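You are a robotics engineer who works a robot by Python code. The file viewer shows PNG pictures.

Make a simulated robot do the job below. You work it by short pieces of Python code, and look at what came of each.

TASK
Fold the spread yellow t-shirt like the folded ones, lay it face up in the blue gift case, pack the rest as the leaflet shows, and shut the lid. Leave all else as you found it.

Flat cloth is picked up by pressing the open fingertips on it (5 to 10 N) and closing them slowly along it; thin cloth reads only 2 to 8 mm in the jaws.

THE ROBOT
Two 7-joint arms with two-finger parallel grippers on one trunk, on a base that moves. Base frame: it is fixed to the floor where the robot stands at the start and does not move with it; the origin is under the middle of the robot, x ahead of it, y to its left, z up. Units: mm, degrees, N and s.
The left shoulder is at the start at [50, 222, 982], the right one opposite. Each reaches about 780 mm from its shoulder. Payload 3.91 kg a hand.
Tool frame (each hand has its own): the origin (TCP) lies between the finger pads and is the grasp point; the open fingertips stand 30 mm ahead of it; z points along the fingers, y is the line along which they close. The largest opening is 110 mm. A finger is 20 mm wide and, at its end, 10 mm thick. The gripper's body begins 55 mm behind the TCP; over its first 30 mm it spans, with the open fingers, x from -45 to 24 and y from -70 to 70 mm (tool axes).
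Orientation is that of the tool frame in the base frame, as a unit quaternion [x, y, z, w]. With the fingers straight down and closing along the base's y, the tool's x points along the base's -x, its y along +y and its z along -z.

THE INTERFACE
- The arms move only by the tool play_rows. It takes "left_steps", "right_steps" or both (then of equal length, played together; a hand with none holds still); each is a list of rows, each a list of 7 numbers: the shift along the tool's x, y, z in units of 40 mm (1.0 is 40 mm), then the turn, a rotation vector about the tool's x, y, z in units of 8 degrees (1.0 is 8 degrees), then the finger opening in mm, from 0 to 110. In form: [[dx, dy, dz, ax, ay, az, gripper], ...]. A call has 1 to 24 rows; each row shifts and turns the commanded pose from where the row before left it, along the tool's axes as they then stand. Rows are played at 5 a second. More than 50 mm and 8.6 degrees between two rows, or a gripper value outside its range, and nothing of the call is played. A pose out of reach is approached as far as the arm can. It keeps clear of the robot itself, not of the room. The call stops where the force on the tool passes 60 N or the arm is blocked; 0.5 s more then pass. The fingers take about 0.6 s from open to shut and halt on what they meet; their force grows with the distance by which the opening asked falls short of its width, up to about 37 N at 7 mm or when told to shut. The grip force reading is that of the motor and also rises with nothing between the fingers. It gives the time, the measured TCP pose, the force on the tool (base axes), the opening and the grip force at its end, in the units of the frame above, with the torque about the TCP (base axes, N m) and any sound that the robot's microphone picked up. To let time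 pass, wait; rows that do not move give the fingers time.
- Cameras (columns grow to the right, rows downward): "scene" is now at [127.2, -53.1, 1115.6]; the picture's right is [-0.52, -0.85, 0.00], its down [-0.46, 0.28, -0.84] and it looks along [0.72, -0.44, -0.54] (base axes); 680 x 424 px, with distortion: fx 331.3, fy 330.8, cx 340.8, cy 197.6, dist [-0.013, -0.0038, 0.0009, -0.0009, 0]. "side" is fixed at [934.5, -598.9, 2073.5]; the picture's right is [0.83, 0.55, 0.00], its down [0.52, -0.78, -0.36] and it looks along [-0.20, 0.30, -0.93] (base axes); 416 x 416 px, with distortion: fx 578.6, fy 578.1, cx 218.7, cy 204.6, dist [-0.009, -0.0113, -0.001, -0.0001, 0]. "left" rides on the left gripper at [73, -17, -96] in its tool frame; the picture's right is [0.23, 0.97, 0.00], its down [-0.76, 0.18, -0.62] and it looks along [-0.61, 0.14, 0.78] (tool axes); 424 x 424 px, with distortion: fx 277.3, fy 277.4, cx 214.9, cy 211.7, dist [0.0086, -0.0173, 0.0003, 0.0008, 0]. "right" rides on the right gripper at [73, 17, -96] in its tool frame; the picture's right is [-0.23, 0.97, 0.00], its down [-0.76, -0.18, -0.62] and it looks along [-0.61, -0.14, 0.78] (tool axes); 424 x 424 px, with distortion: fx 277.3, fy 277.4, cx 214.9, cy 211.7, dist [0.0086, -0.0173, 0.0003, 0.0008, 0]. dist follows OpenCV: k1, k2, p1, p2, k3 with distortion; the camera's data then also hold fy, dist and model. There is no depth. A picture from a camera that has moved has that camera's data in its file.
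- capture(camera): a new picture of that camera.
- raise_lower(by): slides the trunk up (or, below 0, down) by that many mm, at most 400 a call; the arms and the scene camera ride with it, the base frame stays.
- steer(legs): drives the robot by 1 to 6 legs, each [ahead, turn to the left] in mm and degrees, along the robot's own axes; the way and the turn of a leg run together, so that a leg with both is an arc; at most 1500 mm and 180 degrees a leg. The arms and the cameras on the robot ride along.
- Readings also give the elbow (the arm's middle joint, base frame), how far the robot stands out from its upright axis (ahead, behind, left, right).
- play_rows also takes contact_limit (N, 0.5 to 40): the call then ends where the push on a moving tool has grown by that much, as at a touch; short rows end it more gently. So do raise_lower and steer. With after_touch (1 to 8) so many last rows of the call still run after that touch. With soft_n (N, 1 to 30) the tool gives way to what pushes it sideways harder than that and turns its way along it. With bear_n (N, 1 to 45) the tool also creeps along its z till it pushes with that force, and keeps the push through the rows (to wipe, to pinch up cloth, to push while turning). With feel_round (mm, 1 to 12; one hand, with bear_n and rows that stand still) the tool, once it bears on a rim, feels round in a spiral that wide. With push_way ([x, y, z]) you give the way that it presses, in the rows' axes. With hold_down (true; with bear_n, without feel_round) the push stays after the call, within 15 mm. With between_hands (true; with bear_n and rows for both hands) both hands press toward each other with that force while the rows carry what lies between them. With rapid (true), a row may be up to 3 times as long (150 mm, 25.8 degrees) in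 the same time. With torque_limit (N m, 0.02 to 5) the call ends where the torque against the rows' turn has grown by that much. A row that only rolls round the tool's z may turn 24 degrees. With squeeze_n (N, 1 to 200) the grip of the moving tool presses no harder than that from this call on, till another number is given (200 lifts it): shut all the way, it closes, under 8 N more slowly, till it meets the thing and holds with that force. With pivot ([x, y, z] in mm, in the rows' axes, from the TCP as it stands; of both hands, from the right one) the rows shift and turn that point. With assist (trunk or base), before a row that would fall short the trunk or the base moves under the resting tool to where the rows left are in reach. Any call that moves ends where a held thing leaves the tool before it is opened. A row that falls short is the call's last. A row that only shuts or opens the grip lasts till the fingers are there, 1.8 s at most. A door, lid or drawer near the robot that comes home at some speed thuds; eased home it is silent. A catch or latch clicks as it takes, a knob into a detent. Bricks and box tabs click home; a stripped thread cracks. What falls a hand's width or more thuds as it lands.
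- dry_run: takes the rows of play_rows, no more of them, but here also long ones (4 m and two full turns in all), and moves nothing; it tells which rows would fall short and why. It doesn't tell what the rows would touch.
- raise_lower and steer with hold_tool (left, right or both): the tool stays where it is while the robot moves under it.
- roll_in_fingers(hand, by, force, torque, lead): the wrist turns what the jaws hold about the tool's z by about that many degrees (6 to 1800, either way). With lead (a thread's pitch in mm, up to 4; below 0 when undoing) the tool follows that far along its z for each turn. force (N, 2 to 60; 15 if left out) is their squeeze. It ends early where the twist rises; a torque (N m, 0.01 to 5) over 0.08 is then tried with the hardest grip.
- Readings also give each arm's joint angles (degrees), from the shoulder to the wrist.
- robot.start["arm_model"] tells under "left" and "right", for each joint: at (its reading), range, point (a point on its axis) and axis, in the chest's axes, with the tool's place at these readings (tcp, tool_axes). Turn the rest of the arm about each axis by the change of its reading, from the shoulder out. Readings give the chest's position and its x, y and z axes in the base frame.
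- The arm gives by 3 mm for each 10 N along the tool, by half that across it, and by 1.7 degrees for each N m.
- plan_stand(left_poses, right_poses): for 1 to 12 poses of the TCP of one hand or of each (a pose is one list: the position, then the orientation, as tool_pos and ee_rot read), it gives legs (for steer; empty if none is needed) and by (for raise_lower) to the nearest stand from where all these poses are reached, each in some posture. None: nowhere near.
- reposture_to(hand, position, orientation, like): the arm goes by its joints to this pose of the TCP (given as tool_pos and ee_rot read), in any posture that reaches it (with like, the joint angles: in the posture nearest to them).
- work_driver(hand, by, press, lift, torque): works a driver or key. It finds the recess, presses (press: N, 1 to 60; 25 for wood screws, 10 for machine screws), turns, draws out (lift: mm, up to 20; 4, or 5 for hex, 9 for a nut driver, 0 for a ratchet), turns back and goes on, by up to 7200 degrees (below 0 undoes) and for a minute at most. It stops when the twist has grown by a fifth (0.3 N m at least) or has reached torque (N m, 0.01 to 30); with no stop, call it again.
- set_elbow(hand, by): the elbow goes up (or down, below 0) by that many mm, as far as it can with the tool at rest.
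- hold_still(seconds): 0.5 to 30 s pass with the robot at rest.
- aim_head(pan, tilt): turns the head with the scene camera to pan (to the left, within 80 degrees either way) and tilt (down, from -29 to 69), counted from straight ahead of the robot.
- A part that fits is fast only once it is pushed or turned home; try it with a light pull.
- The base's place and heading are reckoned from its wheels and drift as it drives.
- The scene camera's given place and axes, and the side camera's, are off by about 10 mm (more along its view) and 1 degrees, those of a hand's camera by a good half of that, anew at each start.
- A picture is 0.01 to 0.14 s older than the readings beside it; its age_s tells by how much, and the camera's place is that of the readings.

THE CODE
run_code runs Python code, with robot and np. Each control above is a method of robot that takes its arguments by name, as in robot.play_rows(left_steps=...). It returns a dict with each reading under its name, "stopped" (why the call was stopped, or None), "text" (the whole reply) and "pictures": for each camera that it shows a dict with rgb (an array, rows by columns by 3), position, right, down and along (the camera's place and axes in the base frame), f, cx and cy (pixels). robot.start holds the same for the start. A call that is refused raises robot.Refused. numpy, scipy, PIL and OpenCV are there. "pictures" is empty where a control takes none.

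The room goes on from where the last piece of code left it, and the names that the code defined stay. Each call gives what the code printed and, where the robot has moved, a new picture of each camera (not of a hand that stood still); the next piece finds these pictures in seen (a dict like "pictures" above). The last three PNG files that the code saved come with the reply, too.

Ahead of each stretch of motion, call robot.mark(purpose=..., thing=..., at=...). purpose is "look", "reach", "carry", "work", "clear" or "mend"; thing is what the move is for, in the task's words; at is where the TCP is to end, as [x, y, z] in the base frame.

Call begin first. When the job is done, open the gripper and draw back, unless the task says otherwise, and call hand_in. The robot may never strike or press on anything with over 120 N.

Request:
begin()

```text
The code runs in /workdir/runs/start0.
t: 0.0
left_tool_pos: [434.9, -35.6, 1022.5]
left_ee_rot: [-0.001, 1.0, 0.0, 0.0]
left_force: [0.0, 0.0, 0.0]
left_wrist_torque: [0.0, 0.0, 0.0]
left_width: 110.1
left_gripper_force: 0.1
left_joint angles: [126.9, 1.2, -100.0, 64.3, -52.9, 98.3, -117.3]
left_elbow: [290.0, 209.0, 1159.0]
right_tool_pos: [357.1, -436.6, 956.8]
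right_ee_rot: [-0.001, 1.0, -0.001, 0.001]
right_force: [0.0, 0.0, 0.0]
right_wrist_torque: [0.0, 0.0, 0.0]
right_width: 110.1
right_gripper_force: 0.0
right_joint angles: [-4.1, 112.7, 16.8, 99.6, 114.5, -97.4, 15.4]
right_elbow: [78.0, -495.0, 1101.0]
trunk travel left (down, up): [-224.0, 258.0]
robot x, y, heading: [-1.3, 0.6, -0.2]
stands out: [480.0, 290.0, 290.0, 560.0]
chest position: [-0.0, -0.0, 982.5]
chest axes: [[1.0, 0.0, 0.0], [0.0, 1.0, 0.0], [0.0, 0.0, 1.0]]
head pan, tilt: [-31.4, 32.5]
at 0 s; pictures: scene, right, left, side
```

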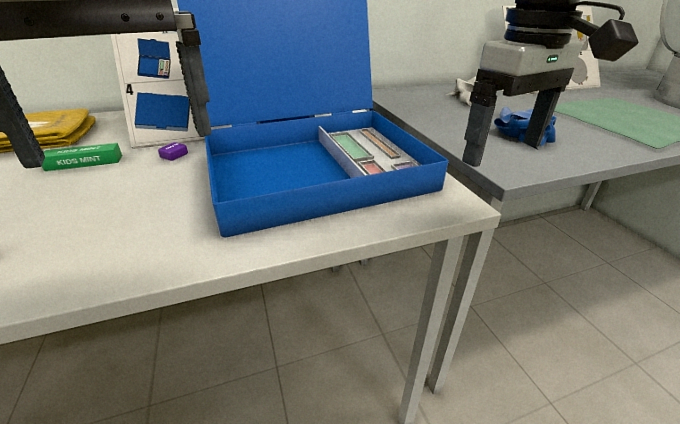

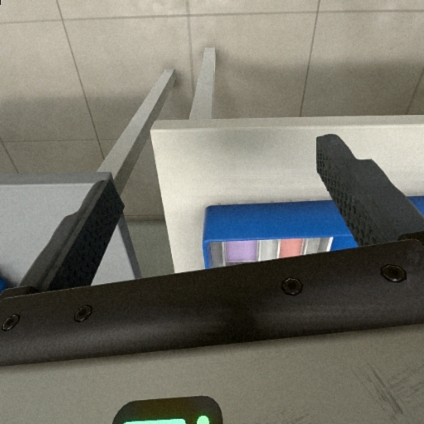

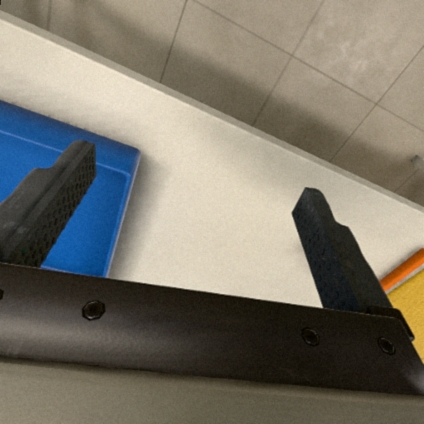

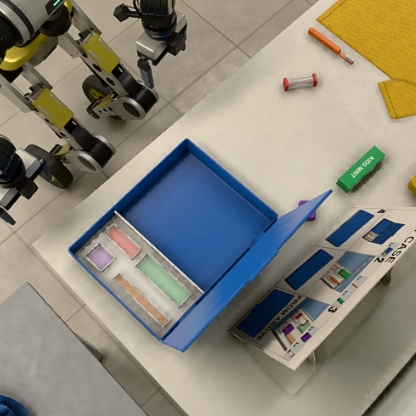

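```python
import numpy as np, cv2
from PIL import Image
print(robot.start.keys())
for k,v in robot.start.items():
    if k not in('pictures','text'): print(k, v)
for c,p in robot.start['pictures'].items():
    print(c,{k:v for k,v in p.items() if k!='rgb'})
def save(p,name,scale=2,crop=None):
    im=p['rgb'] if isinstance(p,dict) else p
    if crop is not None:
        x0,y0,x1,y1=crop; im=im[y0:y1,x0:x1]
    im=cv2.resize(np.ascontiguousarray(im),None,fx=scale,fy=scale,interpolation=cv2.INTER_CUBIC)
    Image.fromarray(im).save(name)
save(robot.start['pictures']['side'],'side.png',3)
save(robot.start['pictures']['scene'],'scene.png',2)
```

```text
dict_keys(['stopped', 'text', 't', 'left_tool_pos', 'left_ee_rot', 'left_force', 'left_wrist_torque', 'left_width', 'left_gripper_force', 'left_joint angles', 'left_elbow', 'right_tool_pos', 'right_ee_rot', 'right_force', 'right_wrist_torque', 'right_width', 'right_gripper_force', 'right_joint angles', 'right_elbow', 'trunk travel left (down, up)', 'robot x, y, heading', 'stands out', 'chest position', 'chest axes', 'head pan, tilt', 'pictures', 'arm_model'])
stopped None
t 0.0
left_tool_pos [434.9, -35.6, 1022.5]
left_ee_rot [-0.001, 1.0, 0.0, 0.0]
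left_force [0.0, 0.0, 0.0]
left_wrist_torque [0.0, 0.0, 0.0]
left_width 110.1
left_gripper_force 0.1
left_joint angles [126.9, 1.2, -100.0, 64.3, -52.9, 98.3, -117.3]
left_elbow [290.0, 209.0, 1159.0]
right_tool_pos [357.1, -436.6, 956.8]
right_ee_rot [-0.001, 1.0, -0.001, 0.001]
right_force [0.0, 0.0, 0.0]
right_wrist_torque [0.0, 0.0, 0.0]
right_width 110.1
right_gripper_force 0.0
right_joint angles [-4.1, 112.7, 16.8, 99.6, 114.5, -97.4, 15.4]
right_elbow [78.0, -495.0, 1101.0]
trunk travel left (down, up) [-224.0, 258.0]
robot x, y, heading [-1.3, 0.6, -0.2]
stands out [480.0, 290.0, 290.0, 560.0]
chest position [-0.0, -0.0, 982.5]
chest axes [[1.0, 0.0, 0.0], [0.0, 1.0, 0.0], [0.0, 0.0, 1.0]]
head pan, tilt [-31.4, 32.5]
arm_model {'left': {'at': [126.91, 1.17, -100.04, 64.31, -52.94, 98.32, -117.31], 'range': [[-66.0, 170.0], [-23.0, 147.0], [-147.0, 147.0], [2.0, 144.0], [-164.0, 164.0], [-115.0, 115.0], [-172.0, 172.0]], 'point': [[50.0, 157.8, 0.0], [50.0, 222.2, 0.0], [121.4, 224.1, 53.6], [290.3, 208.6, 176.1], [345.6, 136.6, 201.5], [434.8, -35.4, 230.0], [434.9, -35.5, 175.0]], 'axis': [[0.0, -1.0, 0.0], [-0.6006, 0.0, 0.7996], [-0.7994, -0.0204, -0.6004], [0.5885, 0.1743, -0.7895], [-0.4554, 0.8783, -0.1455], [0.8878, 0.4603, 0.0001], [-0.0005, 0.0007, 1.0]], 'slides': [False, False, False, False, False, False, False], 'tcp': [434.9, -35.6, 40.0], 'tool_axes': [[-1.0, -0.0016, -0.0005], [-0.0016, 1.0, -0.0007], [0.0005, -0.0007, -1.0]]}, 'right': {'at': [-4.11, 112.72, 16.79, 99.61, 114.48, -97.41, 15.36], 'range': [[-66.0, 170.0], [-23.0, 147.0], [-147.0, 147.0], [2.0, 144.0], [-164.0, 164.0], [-115.0, 115.0], [-172.0, 172.0]], 'point': [[50.0, -157.8, 0.0], [50.0, -222.2, 0.0], [52.5, -304.6, 34.4], [77.7, -494.5, 118.6], [169.6, -488.0, 138.8], [356.8, -436.3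, 164.3], [356.9, -436.4, 109.3]], 'axis': [[0.0, -1.0, 0.0], [-0.9974, 0.0, 0.0716], [0.0277, -0.9224, 0.3852], [-0.2249, 0.3697, 0.9015], [0.9557, 0.2639, 0.1302], [0.266, -0.964, 0.002], [0.0018, -0.0016, -1.0]], 'slides': [False, False, False, False, False, False, False], 'tcp': [357.1, -436.6, -25.7], 'tool_axes': [[-1.0, -0.0011, -0.0018], [-0.0011, 1.0, -0.0016], [0.0018, -0.0016, -1.0]]}}
scene {'position': array([ 127.2,  -53.1, 1115.6]), 'right': array([-0.5203, -0.854 ,  0.    ]), 'down': array([-0.4585,  0.2794, -0.8437]), 'along': array([ 0.7205, -0.439 , -0.5369]), 'f': 331.3, 'cx': 340.8, 'cy': 197.6, 'fy': 330.8, 'dist': array([-0.013 , -0.0038,  0.0009, -0.0009,  0.    ]), 'model': 'radial', 'age_s': 0.05}
right {'position': array([ 284.6, -418.8, 1052. ]), 'right': array([ 0.2255,  0.9742, -0.001 ]), 'down': array([ 0.7618, -0.1756,  0.6236]), 'along': array([ 0.6073, -0.1414, -0.7817]), 'f': 277.3, 'cx': 214.9, 'cy': 211.7, 'fy': 277.4, 'dist': array([ 0.0086, -0.0173,  0.0003,  0.0008,  0.    ]), 'model': 'radial', 'age_s': 0.029}
left {'position': array([ 363.5,  -51.9, 1118.1]), 'right': array([-2.294e-01,  9.734e-01,  1.000e-04]), 'down': array([0.7619, 0.1795, 0.6223]), 'along': array([ 0.6057,  0.1428, -0.7828]), 'f': 277.3, 'cx': 214.9, 'cy': 211.7, 'fy': 277.4, 'dist': array([ 0.0086, -0.0173,  0.0003,  0.0008,  0.    ]), 'model': 'radial', 'age_s': 0.037}
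side {'position': array([ 934.5, -598.9, 2073.5]), 'right': array([0.8335, 0.5526, 0.    ]), 'down': array([ 0.5162, -0.7785, -0.357 ]), 'along': array([-0.1973,  0.2975, -0.9341]), 'f': 578.6, 'cx': 218.7, 'cy': 204.6, 'fy': 578.1, 'dist': array([-0.009 , -0.0113, -0.001 , -0.0001,  0.    ]), 'model': 'radial', 'age_s': 0.065}
at 0 s; pictures: side.png, scene.png
```

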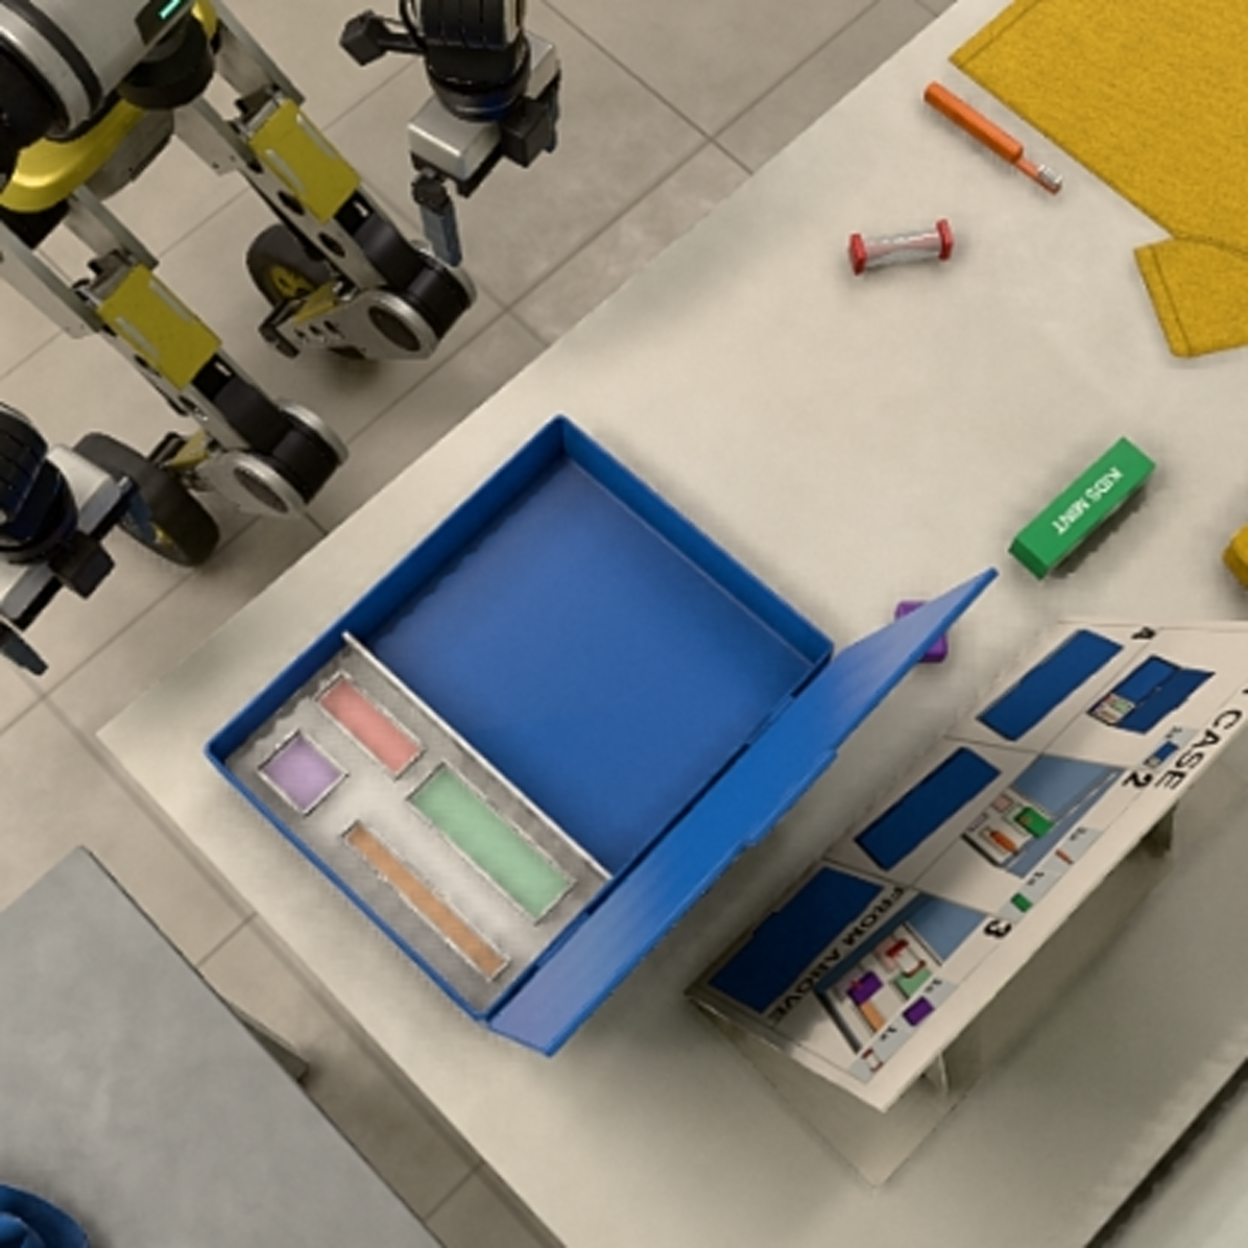

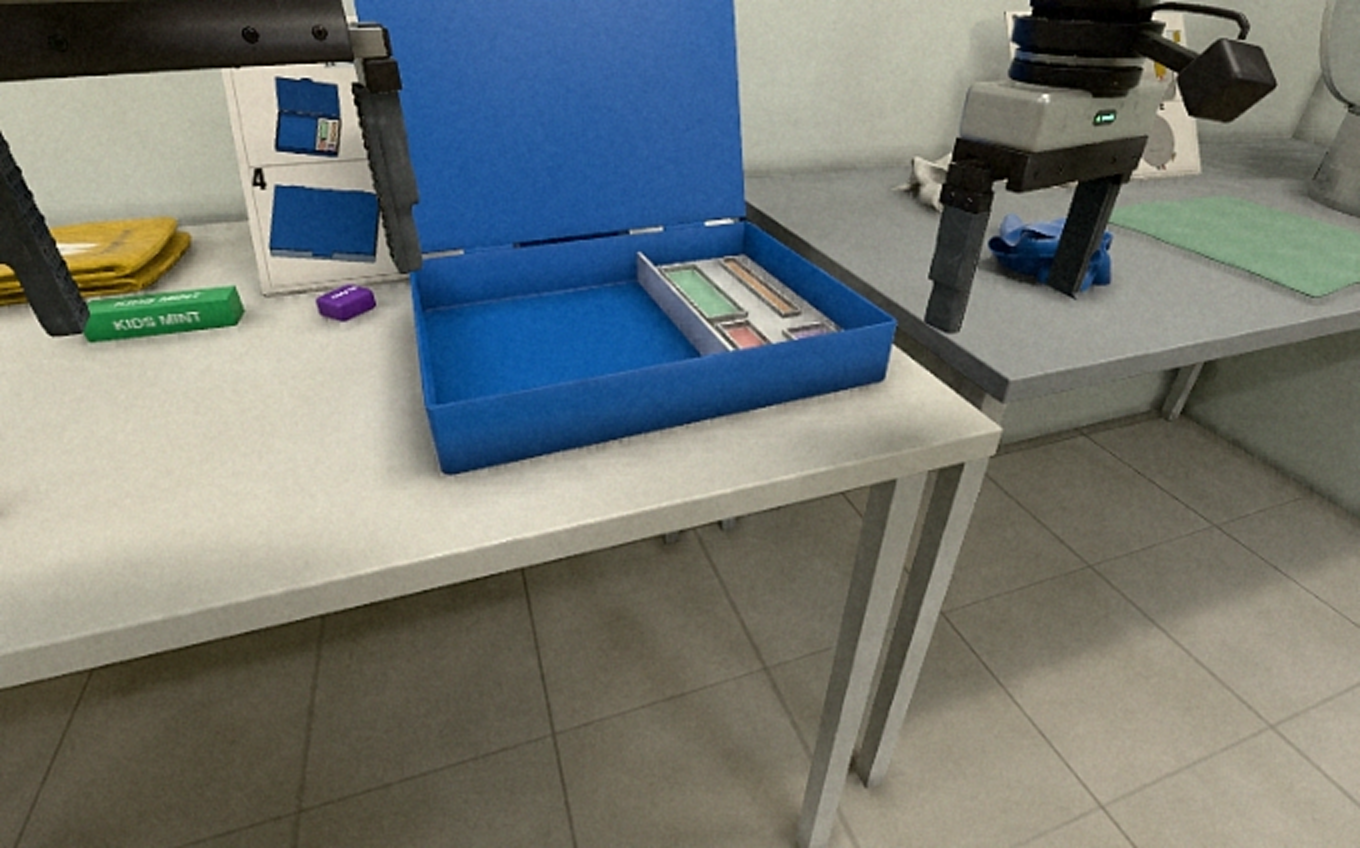

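```python
robot.mark(purpose="look", thing="spread yellow t-shirt", at=[434.9,-35.6,1022.5])
r=robot.aim_head(pan=25,tilt=32)
print(r['text'])
p=robot.capture(camera='scene')
print(p.keys())
```

```text
t: 1.7
left_tool_pos: [434.9, -35.6, 1022.5]
left_ee_rot: [-0.001, 1.0, 0.0, 0.0]
left_force: [0.0, 0.0, 0.0]
left_wrist_torque: [-0.01, 0.0, 0.0]
left_width: 110.1
left_gripper_force: 0.0
left_joint angles: [126.9, 1.2, -100.0, 64.3, -52.9, 98.3, -117.3]
left_elbow: [290.0, 209.0, 1159.0]
right_tool_pos: [357.1, -436.6, 956.8]
right_ee_rot: [-0.001, 1.0, -0.001, 0.001]
right_force: [-0.1, -0.1, -0.1]
right_wrist_torque: [0.02, -0.01, -0.01]
right_width: 110.1
right_gripper_force: 0.1
right_joint angles: [-4.1, 112.7, 16.8, 99.6, 114.5, -97.4, 15.4]
right_elbow: [78.0, -495.0, 1101.0]
trunk travel left (down, up): [-224.0, 258.0]
robot x, y, heading: [-1.3, 0.6, -0.2]
stands out: [480.0, 290.0, 290.0, 560.0]
chest position: [-0.0, -0.0, 982.5]
chest axes: [[1.0, 0.0, 0.0], [0.0, 1.0, 0.0], [0.0, 0.0, 1.0]]
head pan, tilt: [25.0, 31.9]
dict_keys(['stopped', 'text', 'taken', 'pictures'])
at 2 s; pictures: scene, side
```

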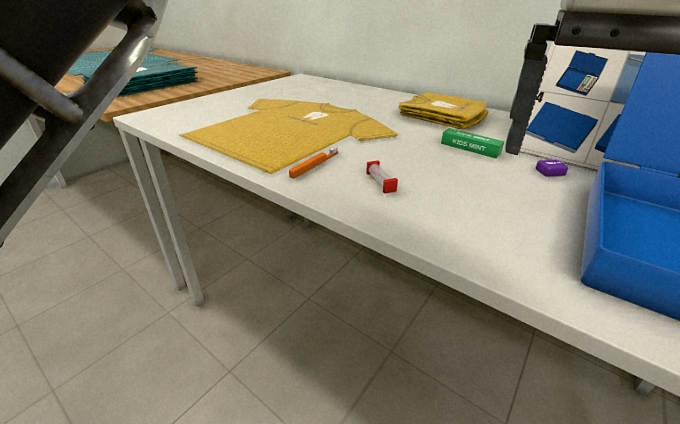

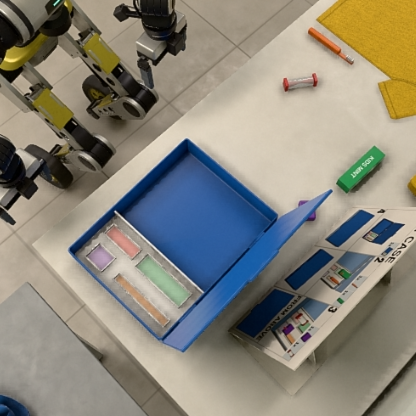

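```python
S0=robot.start['pictures']; S1=dict(seen)
def ray(p,u,v):
    K=np.array([[p['f'],0,p['cx']],[0,p.get('fy',p['f']),p['cy']],[0,0,1]])
    n=cv2.undistortPoints(np.array([[[u,v]]],float),K,np.array(p['dist'],float))[0,0]
    d=np.array(p['right'])*n[0]+np.array(p['down'])*n[1]+np.array(p['along'])
    return np.array(p['position'],float),d/np.linalg.norm(d)
def onz(p,u,v,z):
    o,d=ray(p,u,v); return o+d*(z-o[2])/d[2]
def tri(*obs):
    A=np.zeros((3,3));b=np.zeros(3);R=[]
    for p,u,v in obs:
        o,d=ray(p,u,v);M=np.eye(3)-np.outer(d,d);A+=M;b+=M@o;R.append((o,M))
    x=np.linalg.solve(A,b)
    return x,[round(float(np.linalg.norm(M@(x-o))),1) for o,M in R]
def proj(p,X):
    X=np.atleast_2d(np.array(X,float))-np.array(p['position'])
    c=np.stack([X@p['right'],X@p['down'],X@p['along']],1)
    K=np.array([[p['f'],0,p['cx']],[0,p.get('fy',p['f']),p['cy']],[0,0,1]])
    return cv2.projectPoints(c,np.zeros(3),np.zeros(3),K,np.array(p['dist'],float))[0][:,0]
np.set_printoptions(precision=1,suppress=True,linewidth=150)
sd=S0['side'];s0=S0['scene'];s1=S1['scene']
print('table corner',tri((sd,98/3,735/3),(s0,1001/2,428/2)))
print('case FL top',tri((sd,559/3,415/3),(s0,427/2,406/2)))
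print('case FR top',tri((sd,206/3,750/3),(s0,895/2,320/2)))
print('case BR top',tri((sd,485/3,1022/3),(s0,747/2,222/2)))
print('case BL top',tri((sd,833/3,648/3),(s0,413/2,272/2)))
print('shirt corner',tri((sd,951/3,61/3),(s1,272,172)))
print('sleeve',tri((sd,1136/3,250/3),(s1,360,141)))
save(s1,'a.png',5,(160,70,420,210))
save(s1,'b.png',5,(380,40,660,200))
```

```text
table corner (array([ 367.6, -511. ,  801.7]), [2.9, 2.9])
case FL top (array([ 527.8, -109.1,  869.7]), [9.9, 9.9])
case FR top (array([ 468.9, -480.1,  865.6]), [3.4, 3.4])
case BR top (array([ 748.9, -526.3,  866.5]), [2.5, 2.5])
case BL top (array([ 804.3, -155.7,  860.5]), [6.8, 6.8])
shirt corner (array([593. , 395.5, 814.9]), [10.3, 10.3])
sleeve (array([823.7, 310.1, 811.1]), [5.9, 5.9])
at 2 s; pictures: a.png, b.png
```

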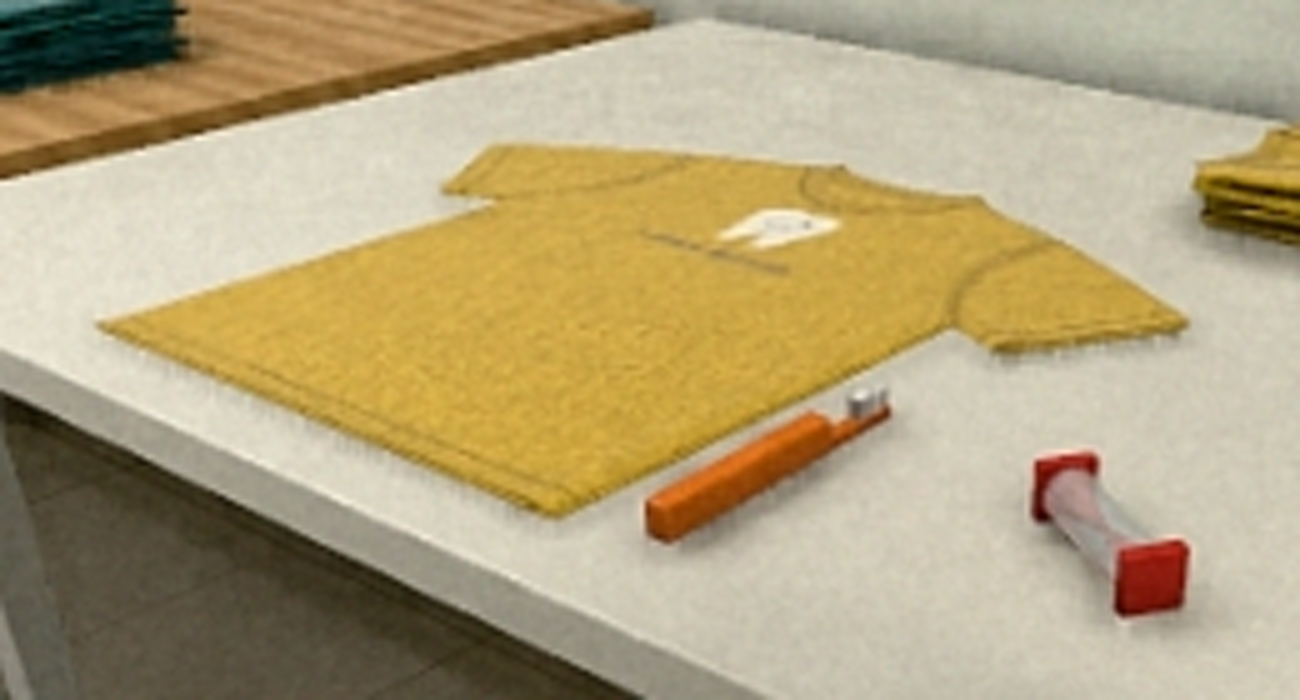

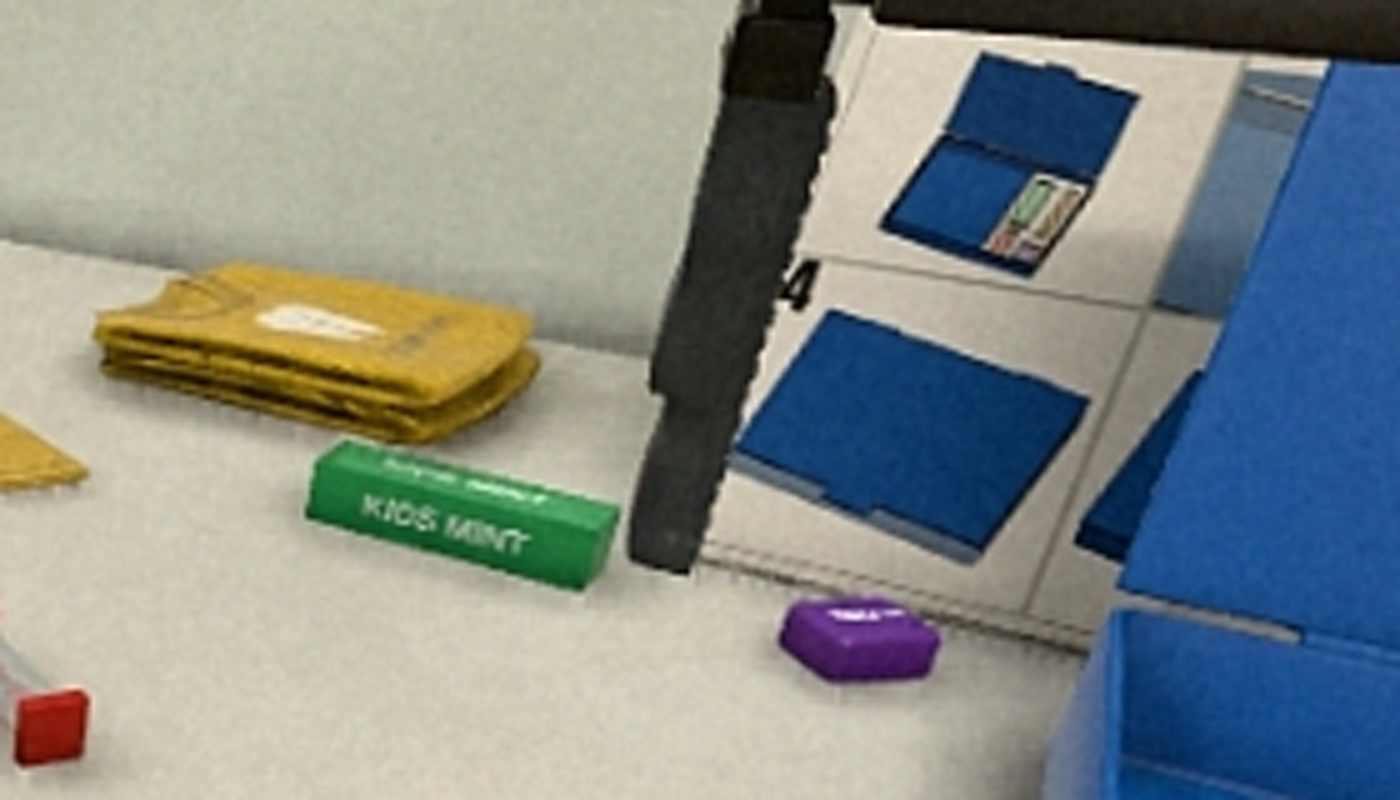

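```python
ZT=803
for n,(p,u,v) in dict(c1=(s1,113,119),c2=(s1,301,74),e=(s1,679,355),c0=(s0,500.5,214),e0=(s0,0,328),sdc=(sd,98/3,735/3),sde=(sd,320,0)).items(): print(n,onz(p,u,v,ZT))
def ortho(p,x0,x1,y0,y1,z,res=1.0,ang=0,org=(0,0),grid=100):
    # picture up = +x, left = +y (in a frame turned by ang)
    xs=np.arange(x1,x0,-res);ys=np.arange(y1,y0,-res)
    X,Y=np.meshgrid(xs,ys,indexing='ij')
    c,s=np.cos(np.radians(ang)),np.sin(np.radians(ang))
    P=np.stack([org[0]+c*X-s*Y,org[1]+s*X+c*Y,np.full_like(X,z)],-1).reshape(-1,3)
    Q=P-np.array(p['position']);zc=Q@p['along'];a=(Q@p['right'])/zc;b=(Q@p['down'])/zc
    k1,k2,p1,p2,k3=p['dist'];r2=a*a+b*b;rad=1+k1*r2+k2*r2*r2
    ad=a*rad+2*p1*a*b+p2*(r2+2*a*a);bd=b*rad+p1*(r2+2*b*b)+2*p2*a*b
    u=ad*p['f']+p['cx'];v=bd*p['fy']+p['cy'];bad=(zc<=0)|(r2>2.2);u[bad]=-10
    im=cv2.remap(np.ascontiguousarray(p['rgb']),u.reshape(X.shape).astype(np.float32),v.reshape(X.shape).astype(np.float32),cv2.INTER_CUBIC)
    if grid:
        ov=im.copy()
        for gx in np.arange(np.ceil(x0/grid)*grid,x1,grid):
            r=int(round((x1-gx)/res));cv2.line(ov,(0,r),(im.shape[1],r),(255,0,255),1)
        for gy in np.arange(np.ceil(y0/grid)*grid,y1,grid):
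            cc=int(round((y1-gy)/res));cv2.line(ov,(cc,0),(cc,im.shape[0]),(255,0,255),1)
        im=cv2.addWeighted(im,0.7,ov,0.3,0)
        for gx in np.arange(np.ceil(x0/grid)*grid,x1,grid):
            cv2.putText(im,str(int(gx)),(2,int((x1-gx)/res)-2),0,0.4,(255,0,0),1)
        for gy in np.arange(np.ceil(y0/grid)*grid,y1,grid):
            cv2.putText(im,str(int(gy)),(int((y1-gy)/res)+2,12),0,0.4,(255,0,0),1)
    return im
Image.fromarray(ortho(s1,300,1500,-300,1200,ZT,1.2)).save('a.png')
Image.fromarray(ortho(sd,300,1400,-700,600,ZT,1.2)).save('b.png')
src=np.float32([[1248+75,622],[886,1110],[686,992],[1060,621]])/3
H=cv2.getPerspectiveTransform(src,np.float32([[50,50],[1250,50],[1250,900],[50,900]]))
Image.fromarray(cv2.warpPerspective(sd['rgb'],H,(1300,950),flags=cv2.INTER_CUBIC)).save('c.png')
```

```text
c1 [ 703.8 1046.8  803. ]
c2 [1471.3  865.4  803. ]
e [ 458.9 -189.8  803. ]
c0 [ 368.  -506.1  803. ]
e0 [513.7 149.9 803. ]
sdc [ 365.7 -512.7  803. ]
sde [566.4 455.1 803. ]
at 2 s; pictures: a.png, b.png, c.png
```

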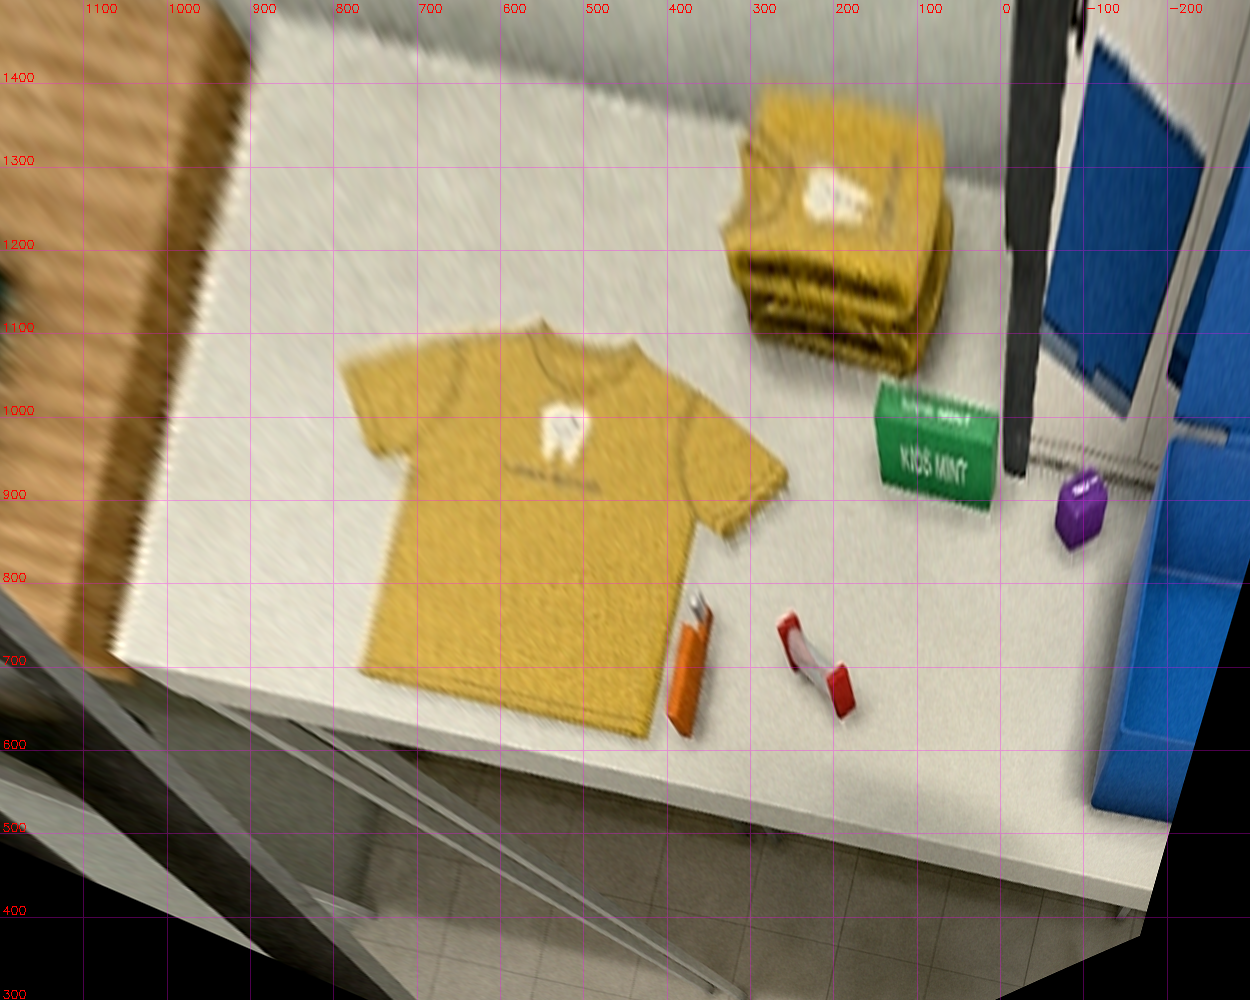

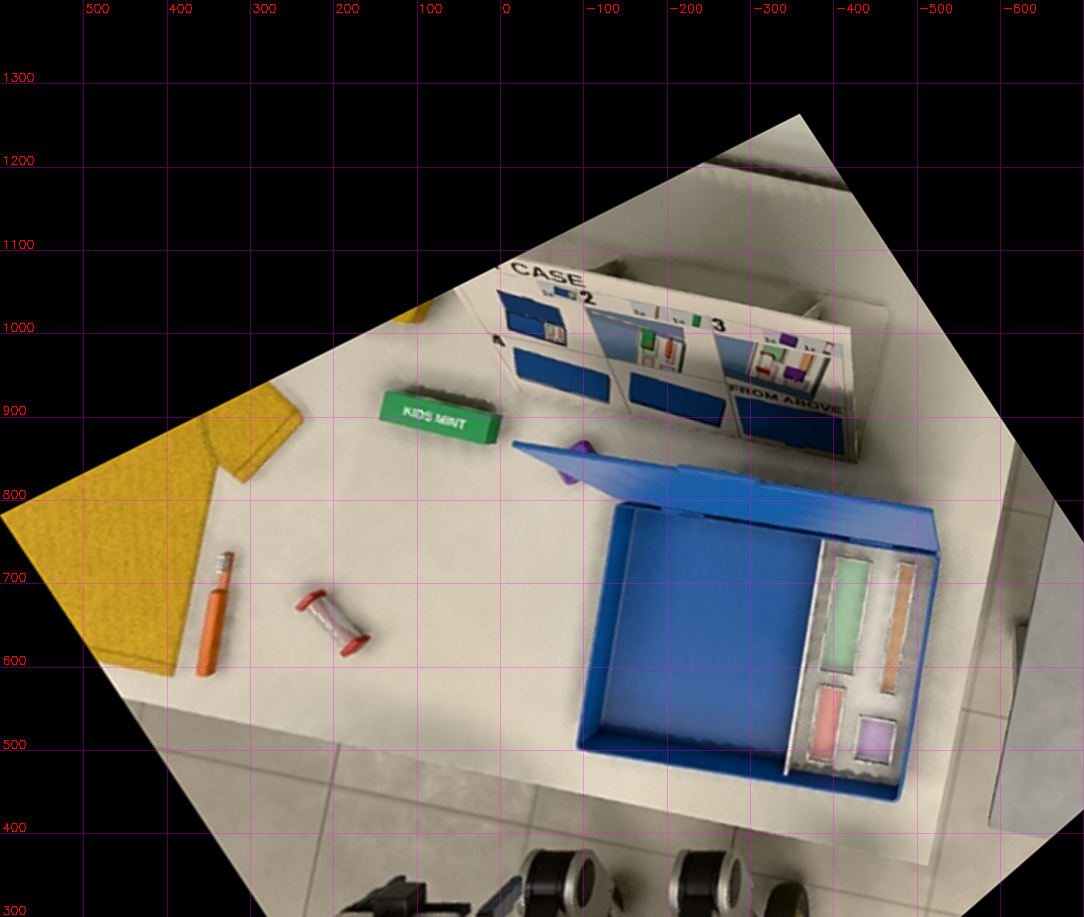

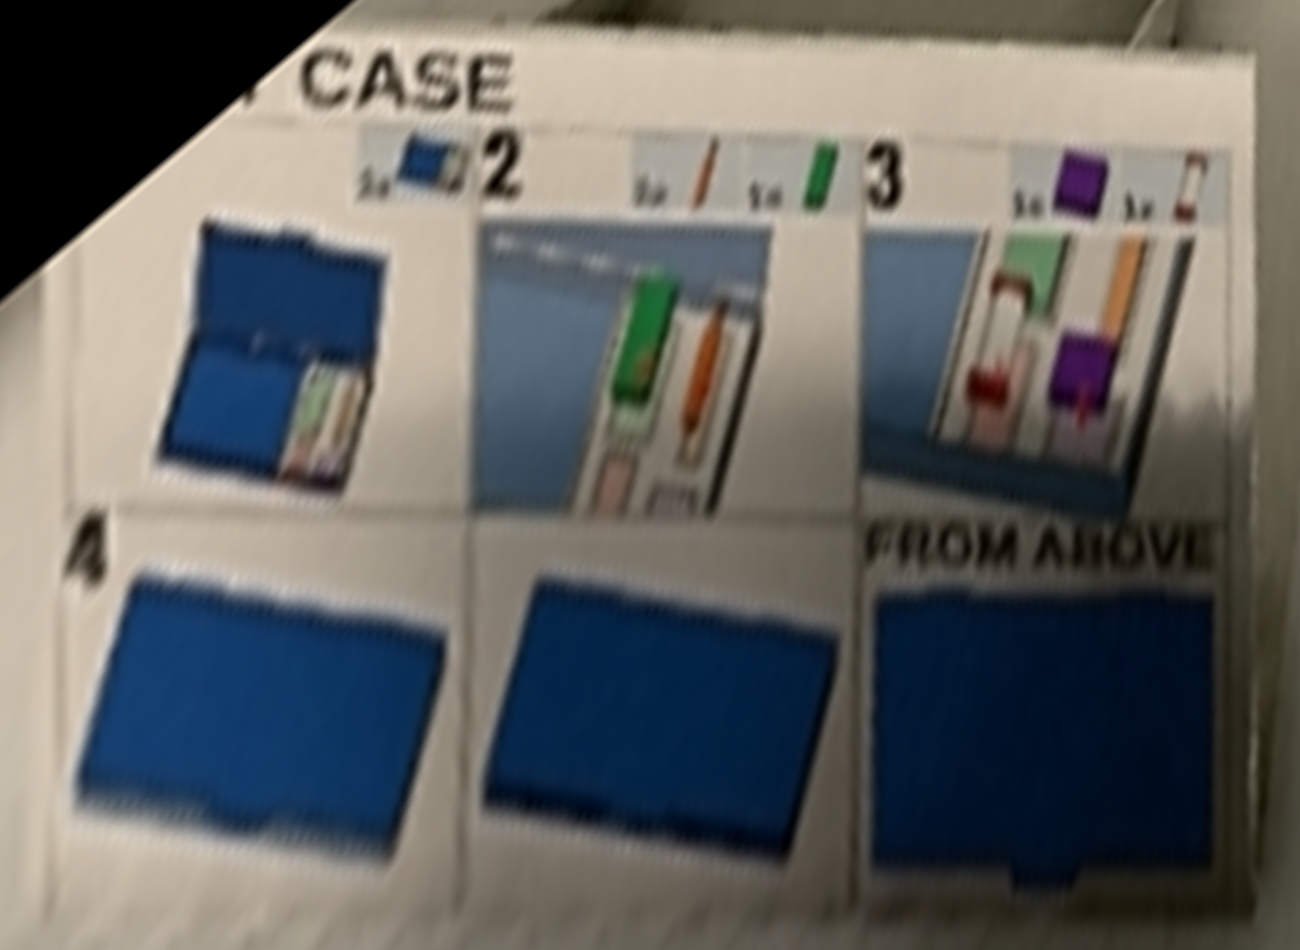

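```python
from scipy.spatial.transform import Rotation as Rot, Slerp
from scipy.optimize import least_squares
TA=-12.2; TO=np.array([367.,-510.])
def T2B(u,v,z=None):
    c,s=np.cos(np.radians(TA)),np.sin(np.radians(TA))
    q=[TO[0]+c*u-s*v,TO[1]+s*u+c*v]
    return np.array(q if z is None else q+[z])
def B2T(P):
    c,s=np.cos(np.radians(TA)),np.sin(np.radians(TA));d=np.array(P[:2])-TO
    return np.array([c*d[0]+s*d[1],-s*d[0]+c*d[1]]+list(P[2:]))
for z in (200,300,400,500,600,700,800):
    print(z,'knees',onz(sd,430/3,300/3,z),onz(sd,320/3,465/3,z),'pelvis',onz(sd,125/3,150/3,z))
for z in (900,1000,1050): print('chest',z,onz(sd,150/3,60/3,z))
AM=robot.start['arm_model']
def fk(hand,q,all=False):
    m=AM[hand];R=np.eye(3);t=np.zeros(3);pts=[]
    for i in range(7):
        a=np.array(m['axis'][i]);p=np.array(m['point'][i])
        pts.append(R@p+t)
        Ri=Rot.from_rotvec(a/np.linalg.norm(a)*np.radians(q[i]-m['at'][i])).as_matrix()
        t=R@(p-Ri@p)+t;R=R@Ri
    P=R@np.array(m['tcp'])+t;RR=R@np.array(m['tool_axes']).T
    return (P,RR,pts) if all else (P,RR)
for h in('left','right'):
    P,R,pts=fk(h,AM[h]['at'],True)
    print(h,np.linalg.norm(pts[3]-pts[1]),np.linalg.norm(pts[5]-pts[3]),np.linalg.norm(P-pts[5]))
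    for e in (2,20,60,144):
        q=list(AM[h]['at']);q[3]=e;P,R,pts=fk(h,q,True);print(e,np.linalg.norm(pts[5]-pts[1]))
print(B2T([0,0]))
for n,uv in dict(hemL=(179,135),hemR=(272,173),neckL=(328,103.5),neckR=(356,109.5),slLt=(259,99),slLb=(248,108),slRt=(398,134.5),slRb=(360,140),pitR=(350,135.5),pitL=(259,111)).items():
    print(n,B2T(onz(s1,*uv,805)))
save(sd,'a.png',6,(0,0,200,200))
```

```text
200 knees [ 74.2 190.5 200. ] [ 98.8 -65.4 200. ] pelvis [-385.3  153.   200. ]
300 knees [120.2 148.3 300. ] [143.4 -93.9 300. ] pelvis [-314.9  112.9  300. ]
400 knees [166.1 106.2 400. ] [ 188.  -122.4  400. ] pelvis [-244.4   72.7  400. ]
500 knees [212.   64.1 500. ] [ 232.6 -150.9  500. ] pelvis [-174.    32.6  500. ]
600 knees [257.9  21.9 600. ] [ 277.2 -179.3  600. ] pelvis [-103.5   -7.5  600. ]
700 knees [303.8 -20.2 700. ] [ 321.9 -207.8  700. ] pelvis [-33.1 -47.7 700. ]
800 knees [349.7 -62.3 800. ] [ 366.5 -236.3  800. ] pelvis [ 37.4 -87.8 800. ]
chest 900 [ 67.8 -48.  900. ]
chest 1000 [ 141.7  -94.9 1000. ]
chest 1050 [ 178.6 -118.4 1050. ]
left 298.2285365286159 288.65456864563913 190.00013157890183
2 586.1249673937361
20 583.5751488709163
60 527.1125644726521
144 219.20374878378374
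right 298.2960609863965 288.7430345480216 190.00047368362007
2 586.2834111726336
20 583.7247020253377
60 527.2295683508842
144 219.212612777142
[-466.5  420.9]
hemL [  44.6 1309.7  805. ]
hemR [ 43.8 961.7 805. ]
neckL [ 494.3 1181.9  805. ]
neckR [ 496.3 1071.   805. ]
slLt [ 393.9 1404.9  805. ]
slLb [ 303.3 1352.5  805. ]
slRt [386.8 862.7 805. ]
slRb [296.6 919.4 805. ]
pitR [306.2 956.8 805. ]
pitL [ 303.4 1300.5  805. ]
at 2 s; pictures: a.png
```

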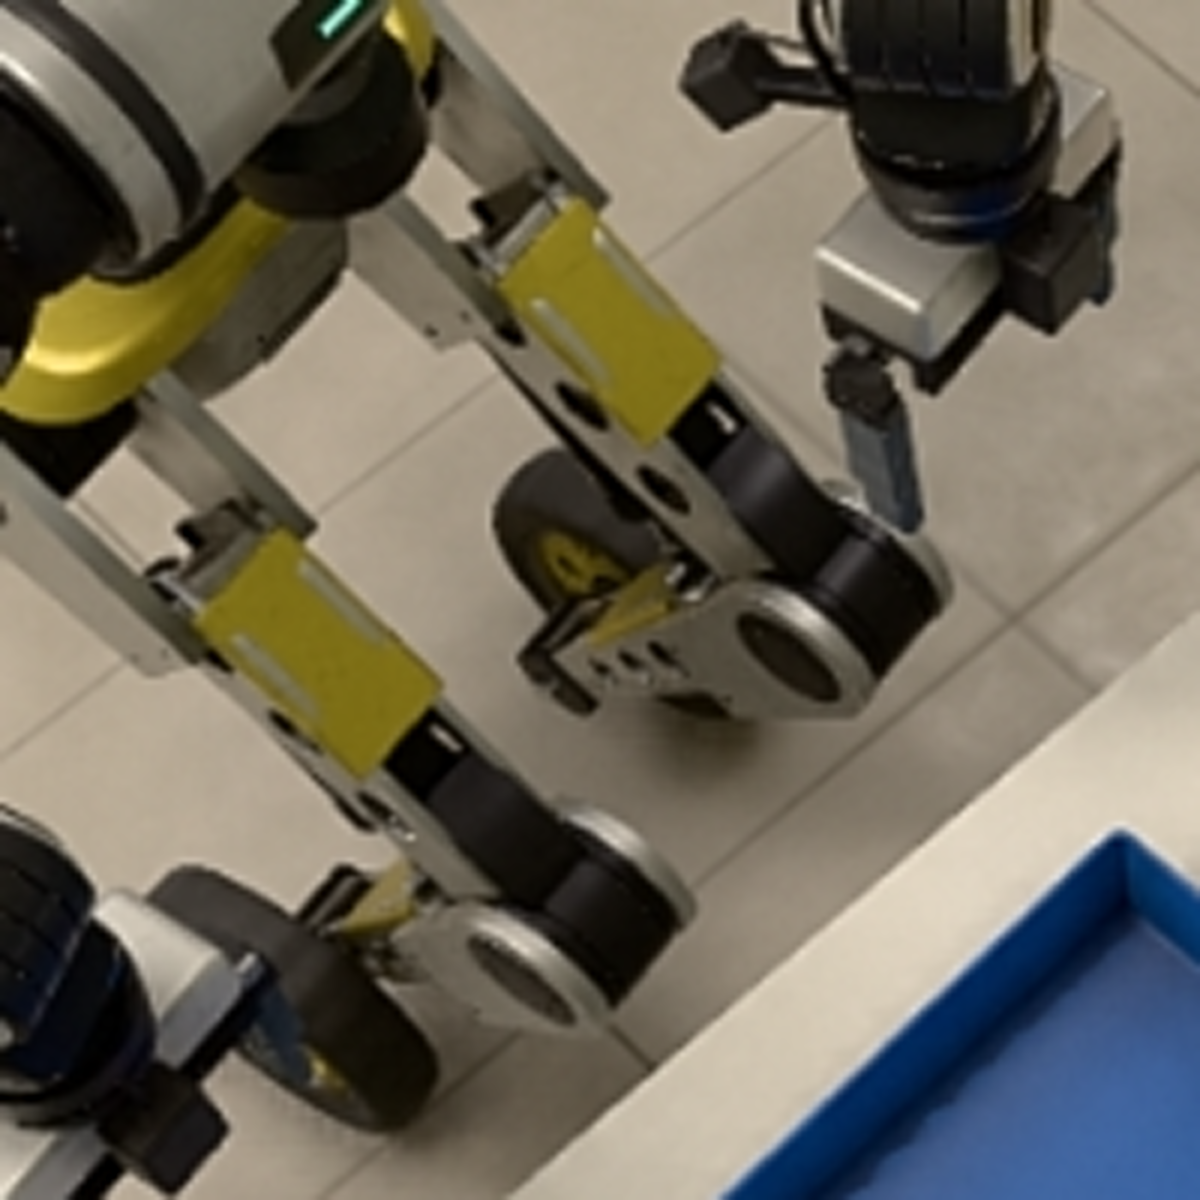

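```python
ST=dict(r)
def upd(r):
    global ST
    for k,v in r.items():
        if k not in('pictures','text'): ST[k]=v
    return r
def pose(h): return np.array(ST[h+'_tool_pos'],float),Rot.from_quat(ST[h+'_ee_rot'])
RD=Rot.from_quat([0,1,0,0])
def ori(yaw=0,pitch=0,roll=0):
    # yaw about base z; pitch>0: fingers lean forward (along yawed +x); roll>0: fingers lean to yawed +y
    return Rot.from_euler('z',yaw,degrees=True)*Rot.from_euler('y',-pitch,degrees=True)*Rot.from_euler('x',roll,degrees=True)*RD
def rows_from(P,R,wps):
    out=[]
    for (Q,S,g) in wps:
        d=R.inv().apply(np.array(Q)-P)/40; a=np.degrees((R.inv()*S).as_rotvec())/8
        out.append([float(x) for x in list(d)+list(a)+[g]]);P,R=np.array(Q,float),S
    return out
def dry(L=None,R=None):
    kw={}
    if L: kw['left_steps']=rows_from(*pose('left'),L)
    if R: kw['right_steps']=rows_from(*pose('right'),R)
    return robot.dry_run(**kw)
def stand_test(u0,v0,th,dz):
    def P(u,v,z):
        c,s=np.cos(np.radians(th)),np.sin(np.radians(th));du,dv=u-u0,v-v0
        return np.array([c*du+s*dv,-s*du+c*dv,z-dz])
    return P
P=stand_test(-200,870,60,150)
z=835
Ls=[(P(70,1223,950),ori(-60),60),(P(70,1223,z),ori(-60),60),(P(70,1060,1030),ori(-60),0),(P(70,1250,z),ori(-60),0),(P(70,1070,950),ori(-60),60),(P(70,1070,z),ori(-60),60),(P(70,1240,1030),ori(-60),0),(P(70,1070,z),ori(-60),0)]
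o=ori(-60,25)
Rs=[(P(455,1223,950),o,60),(P(455,1223,z),o,60),(P(455,1060,1030),o,0),(P(455,1250,z),o,0),(P(455,1070,950),o,60),(P(455,1070,z),o,60),(P(455,1240,1030),o,0),(P(455,1070,z),o,0)]
d=dry(Ls,Rs);print(d)
```

```text
{'stopped': None, 'text': 'right hand would fall short: row 1, 2, 3, 4, 5, 7, 8 (row 1: joint 1, 2 at its end (1 is at the shoulder); short by 32.0 mm and 6.0 degrees; another posture of the arm reaches the last pose; with assist the robot looks for a place from which the rows are in reach)', 'right hand would fall short': 'row 1, 2, 3, 4, 5, 7, 8 (row 1: joint 1, 2 at its end (1 is at the shoulder); short by 32.0 mm and 6.0 degrees; another posture of the arm reaches the last pose; with assist the robot looks for a place from which the rows are in reach)', 'pictures': {}}
at 2 s; pictures: scene, side
```

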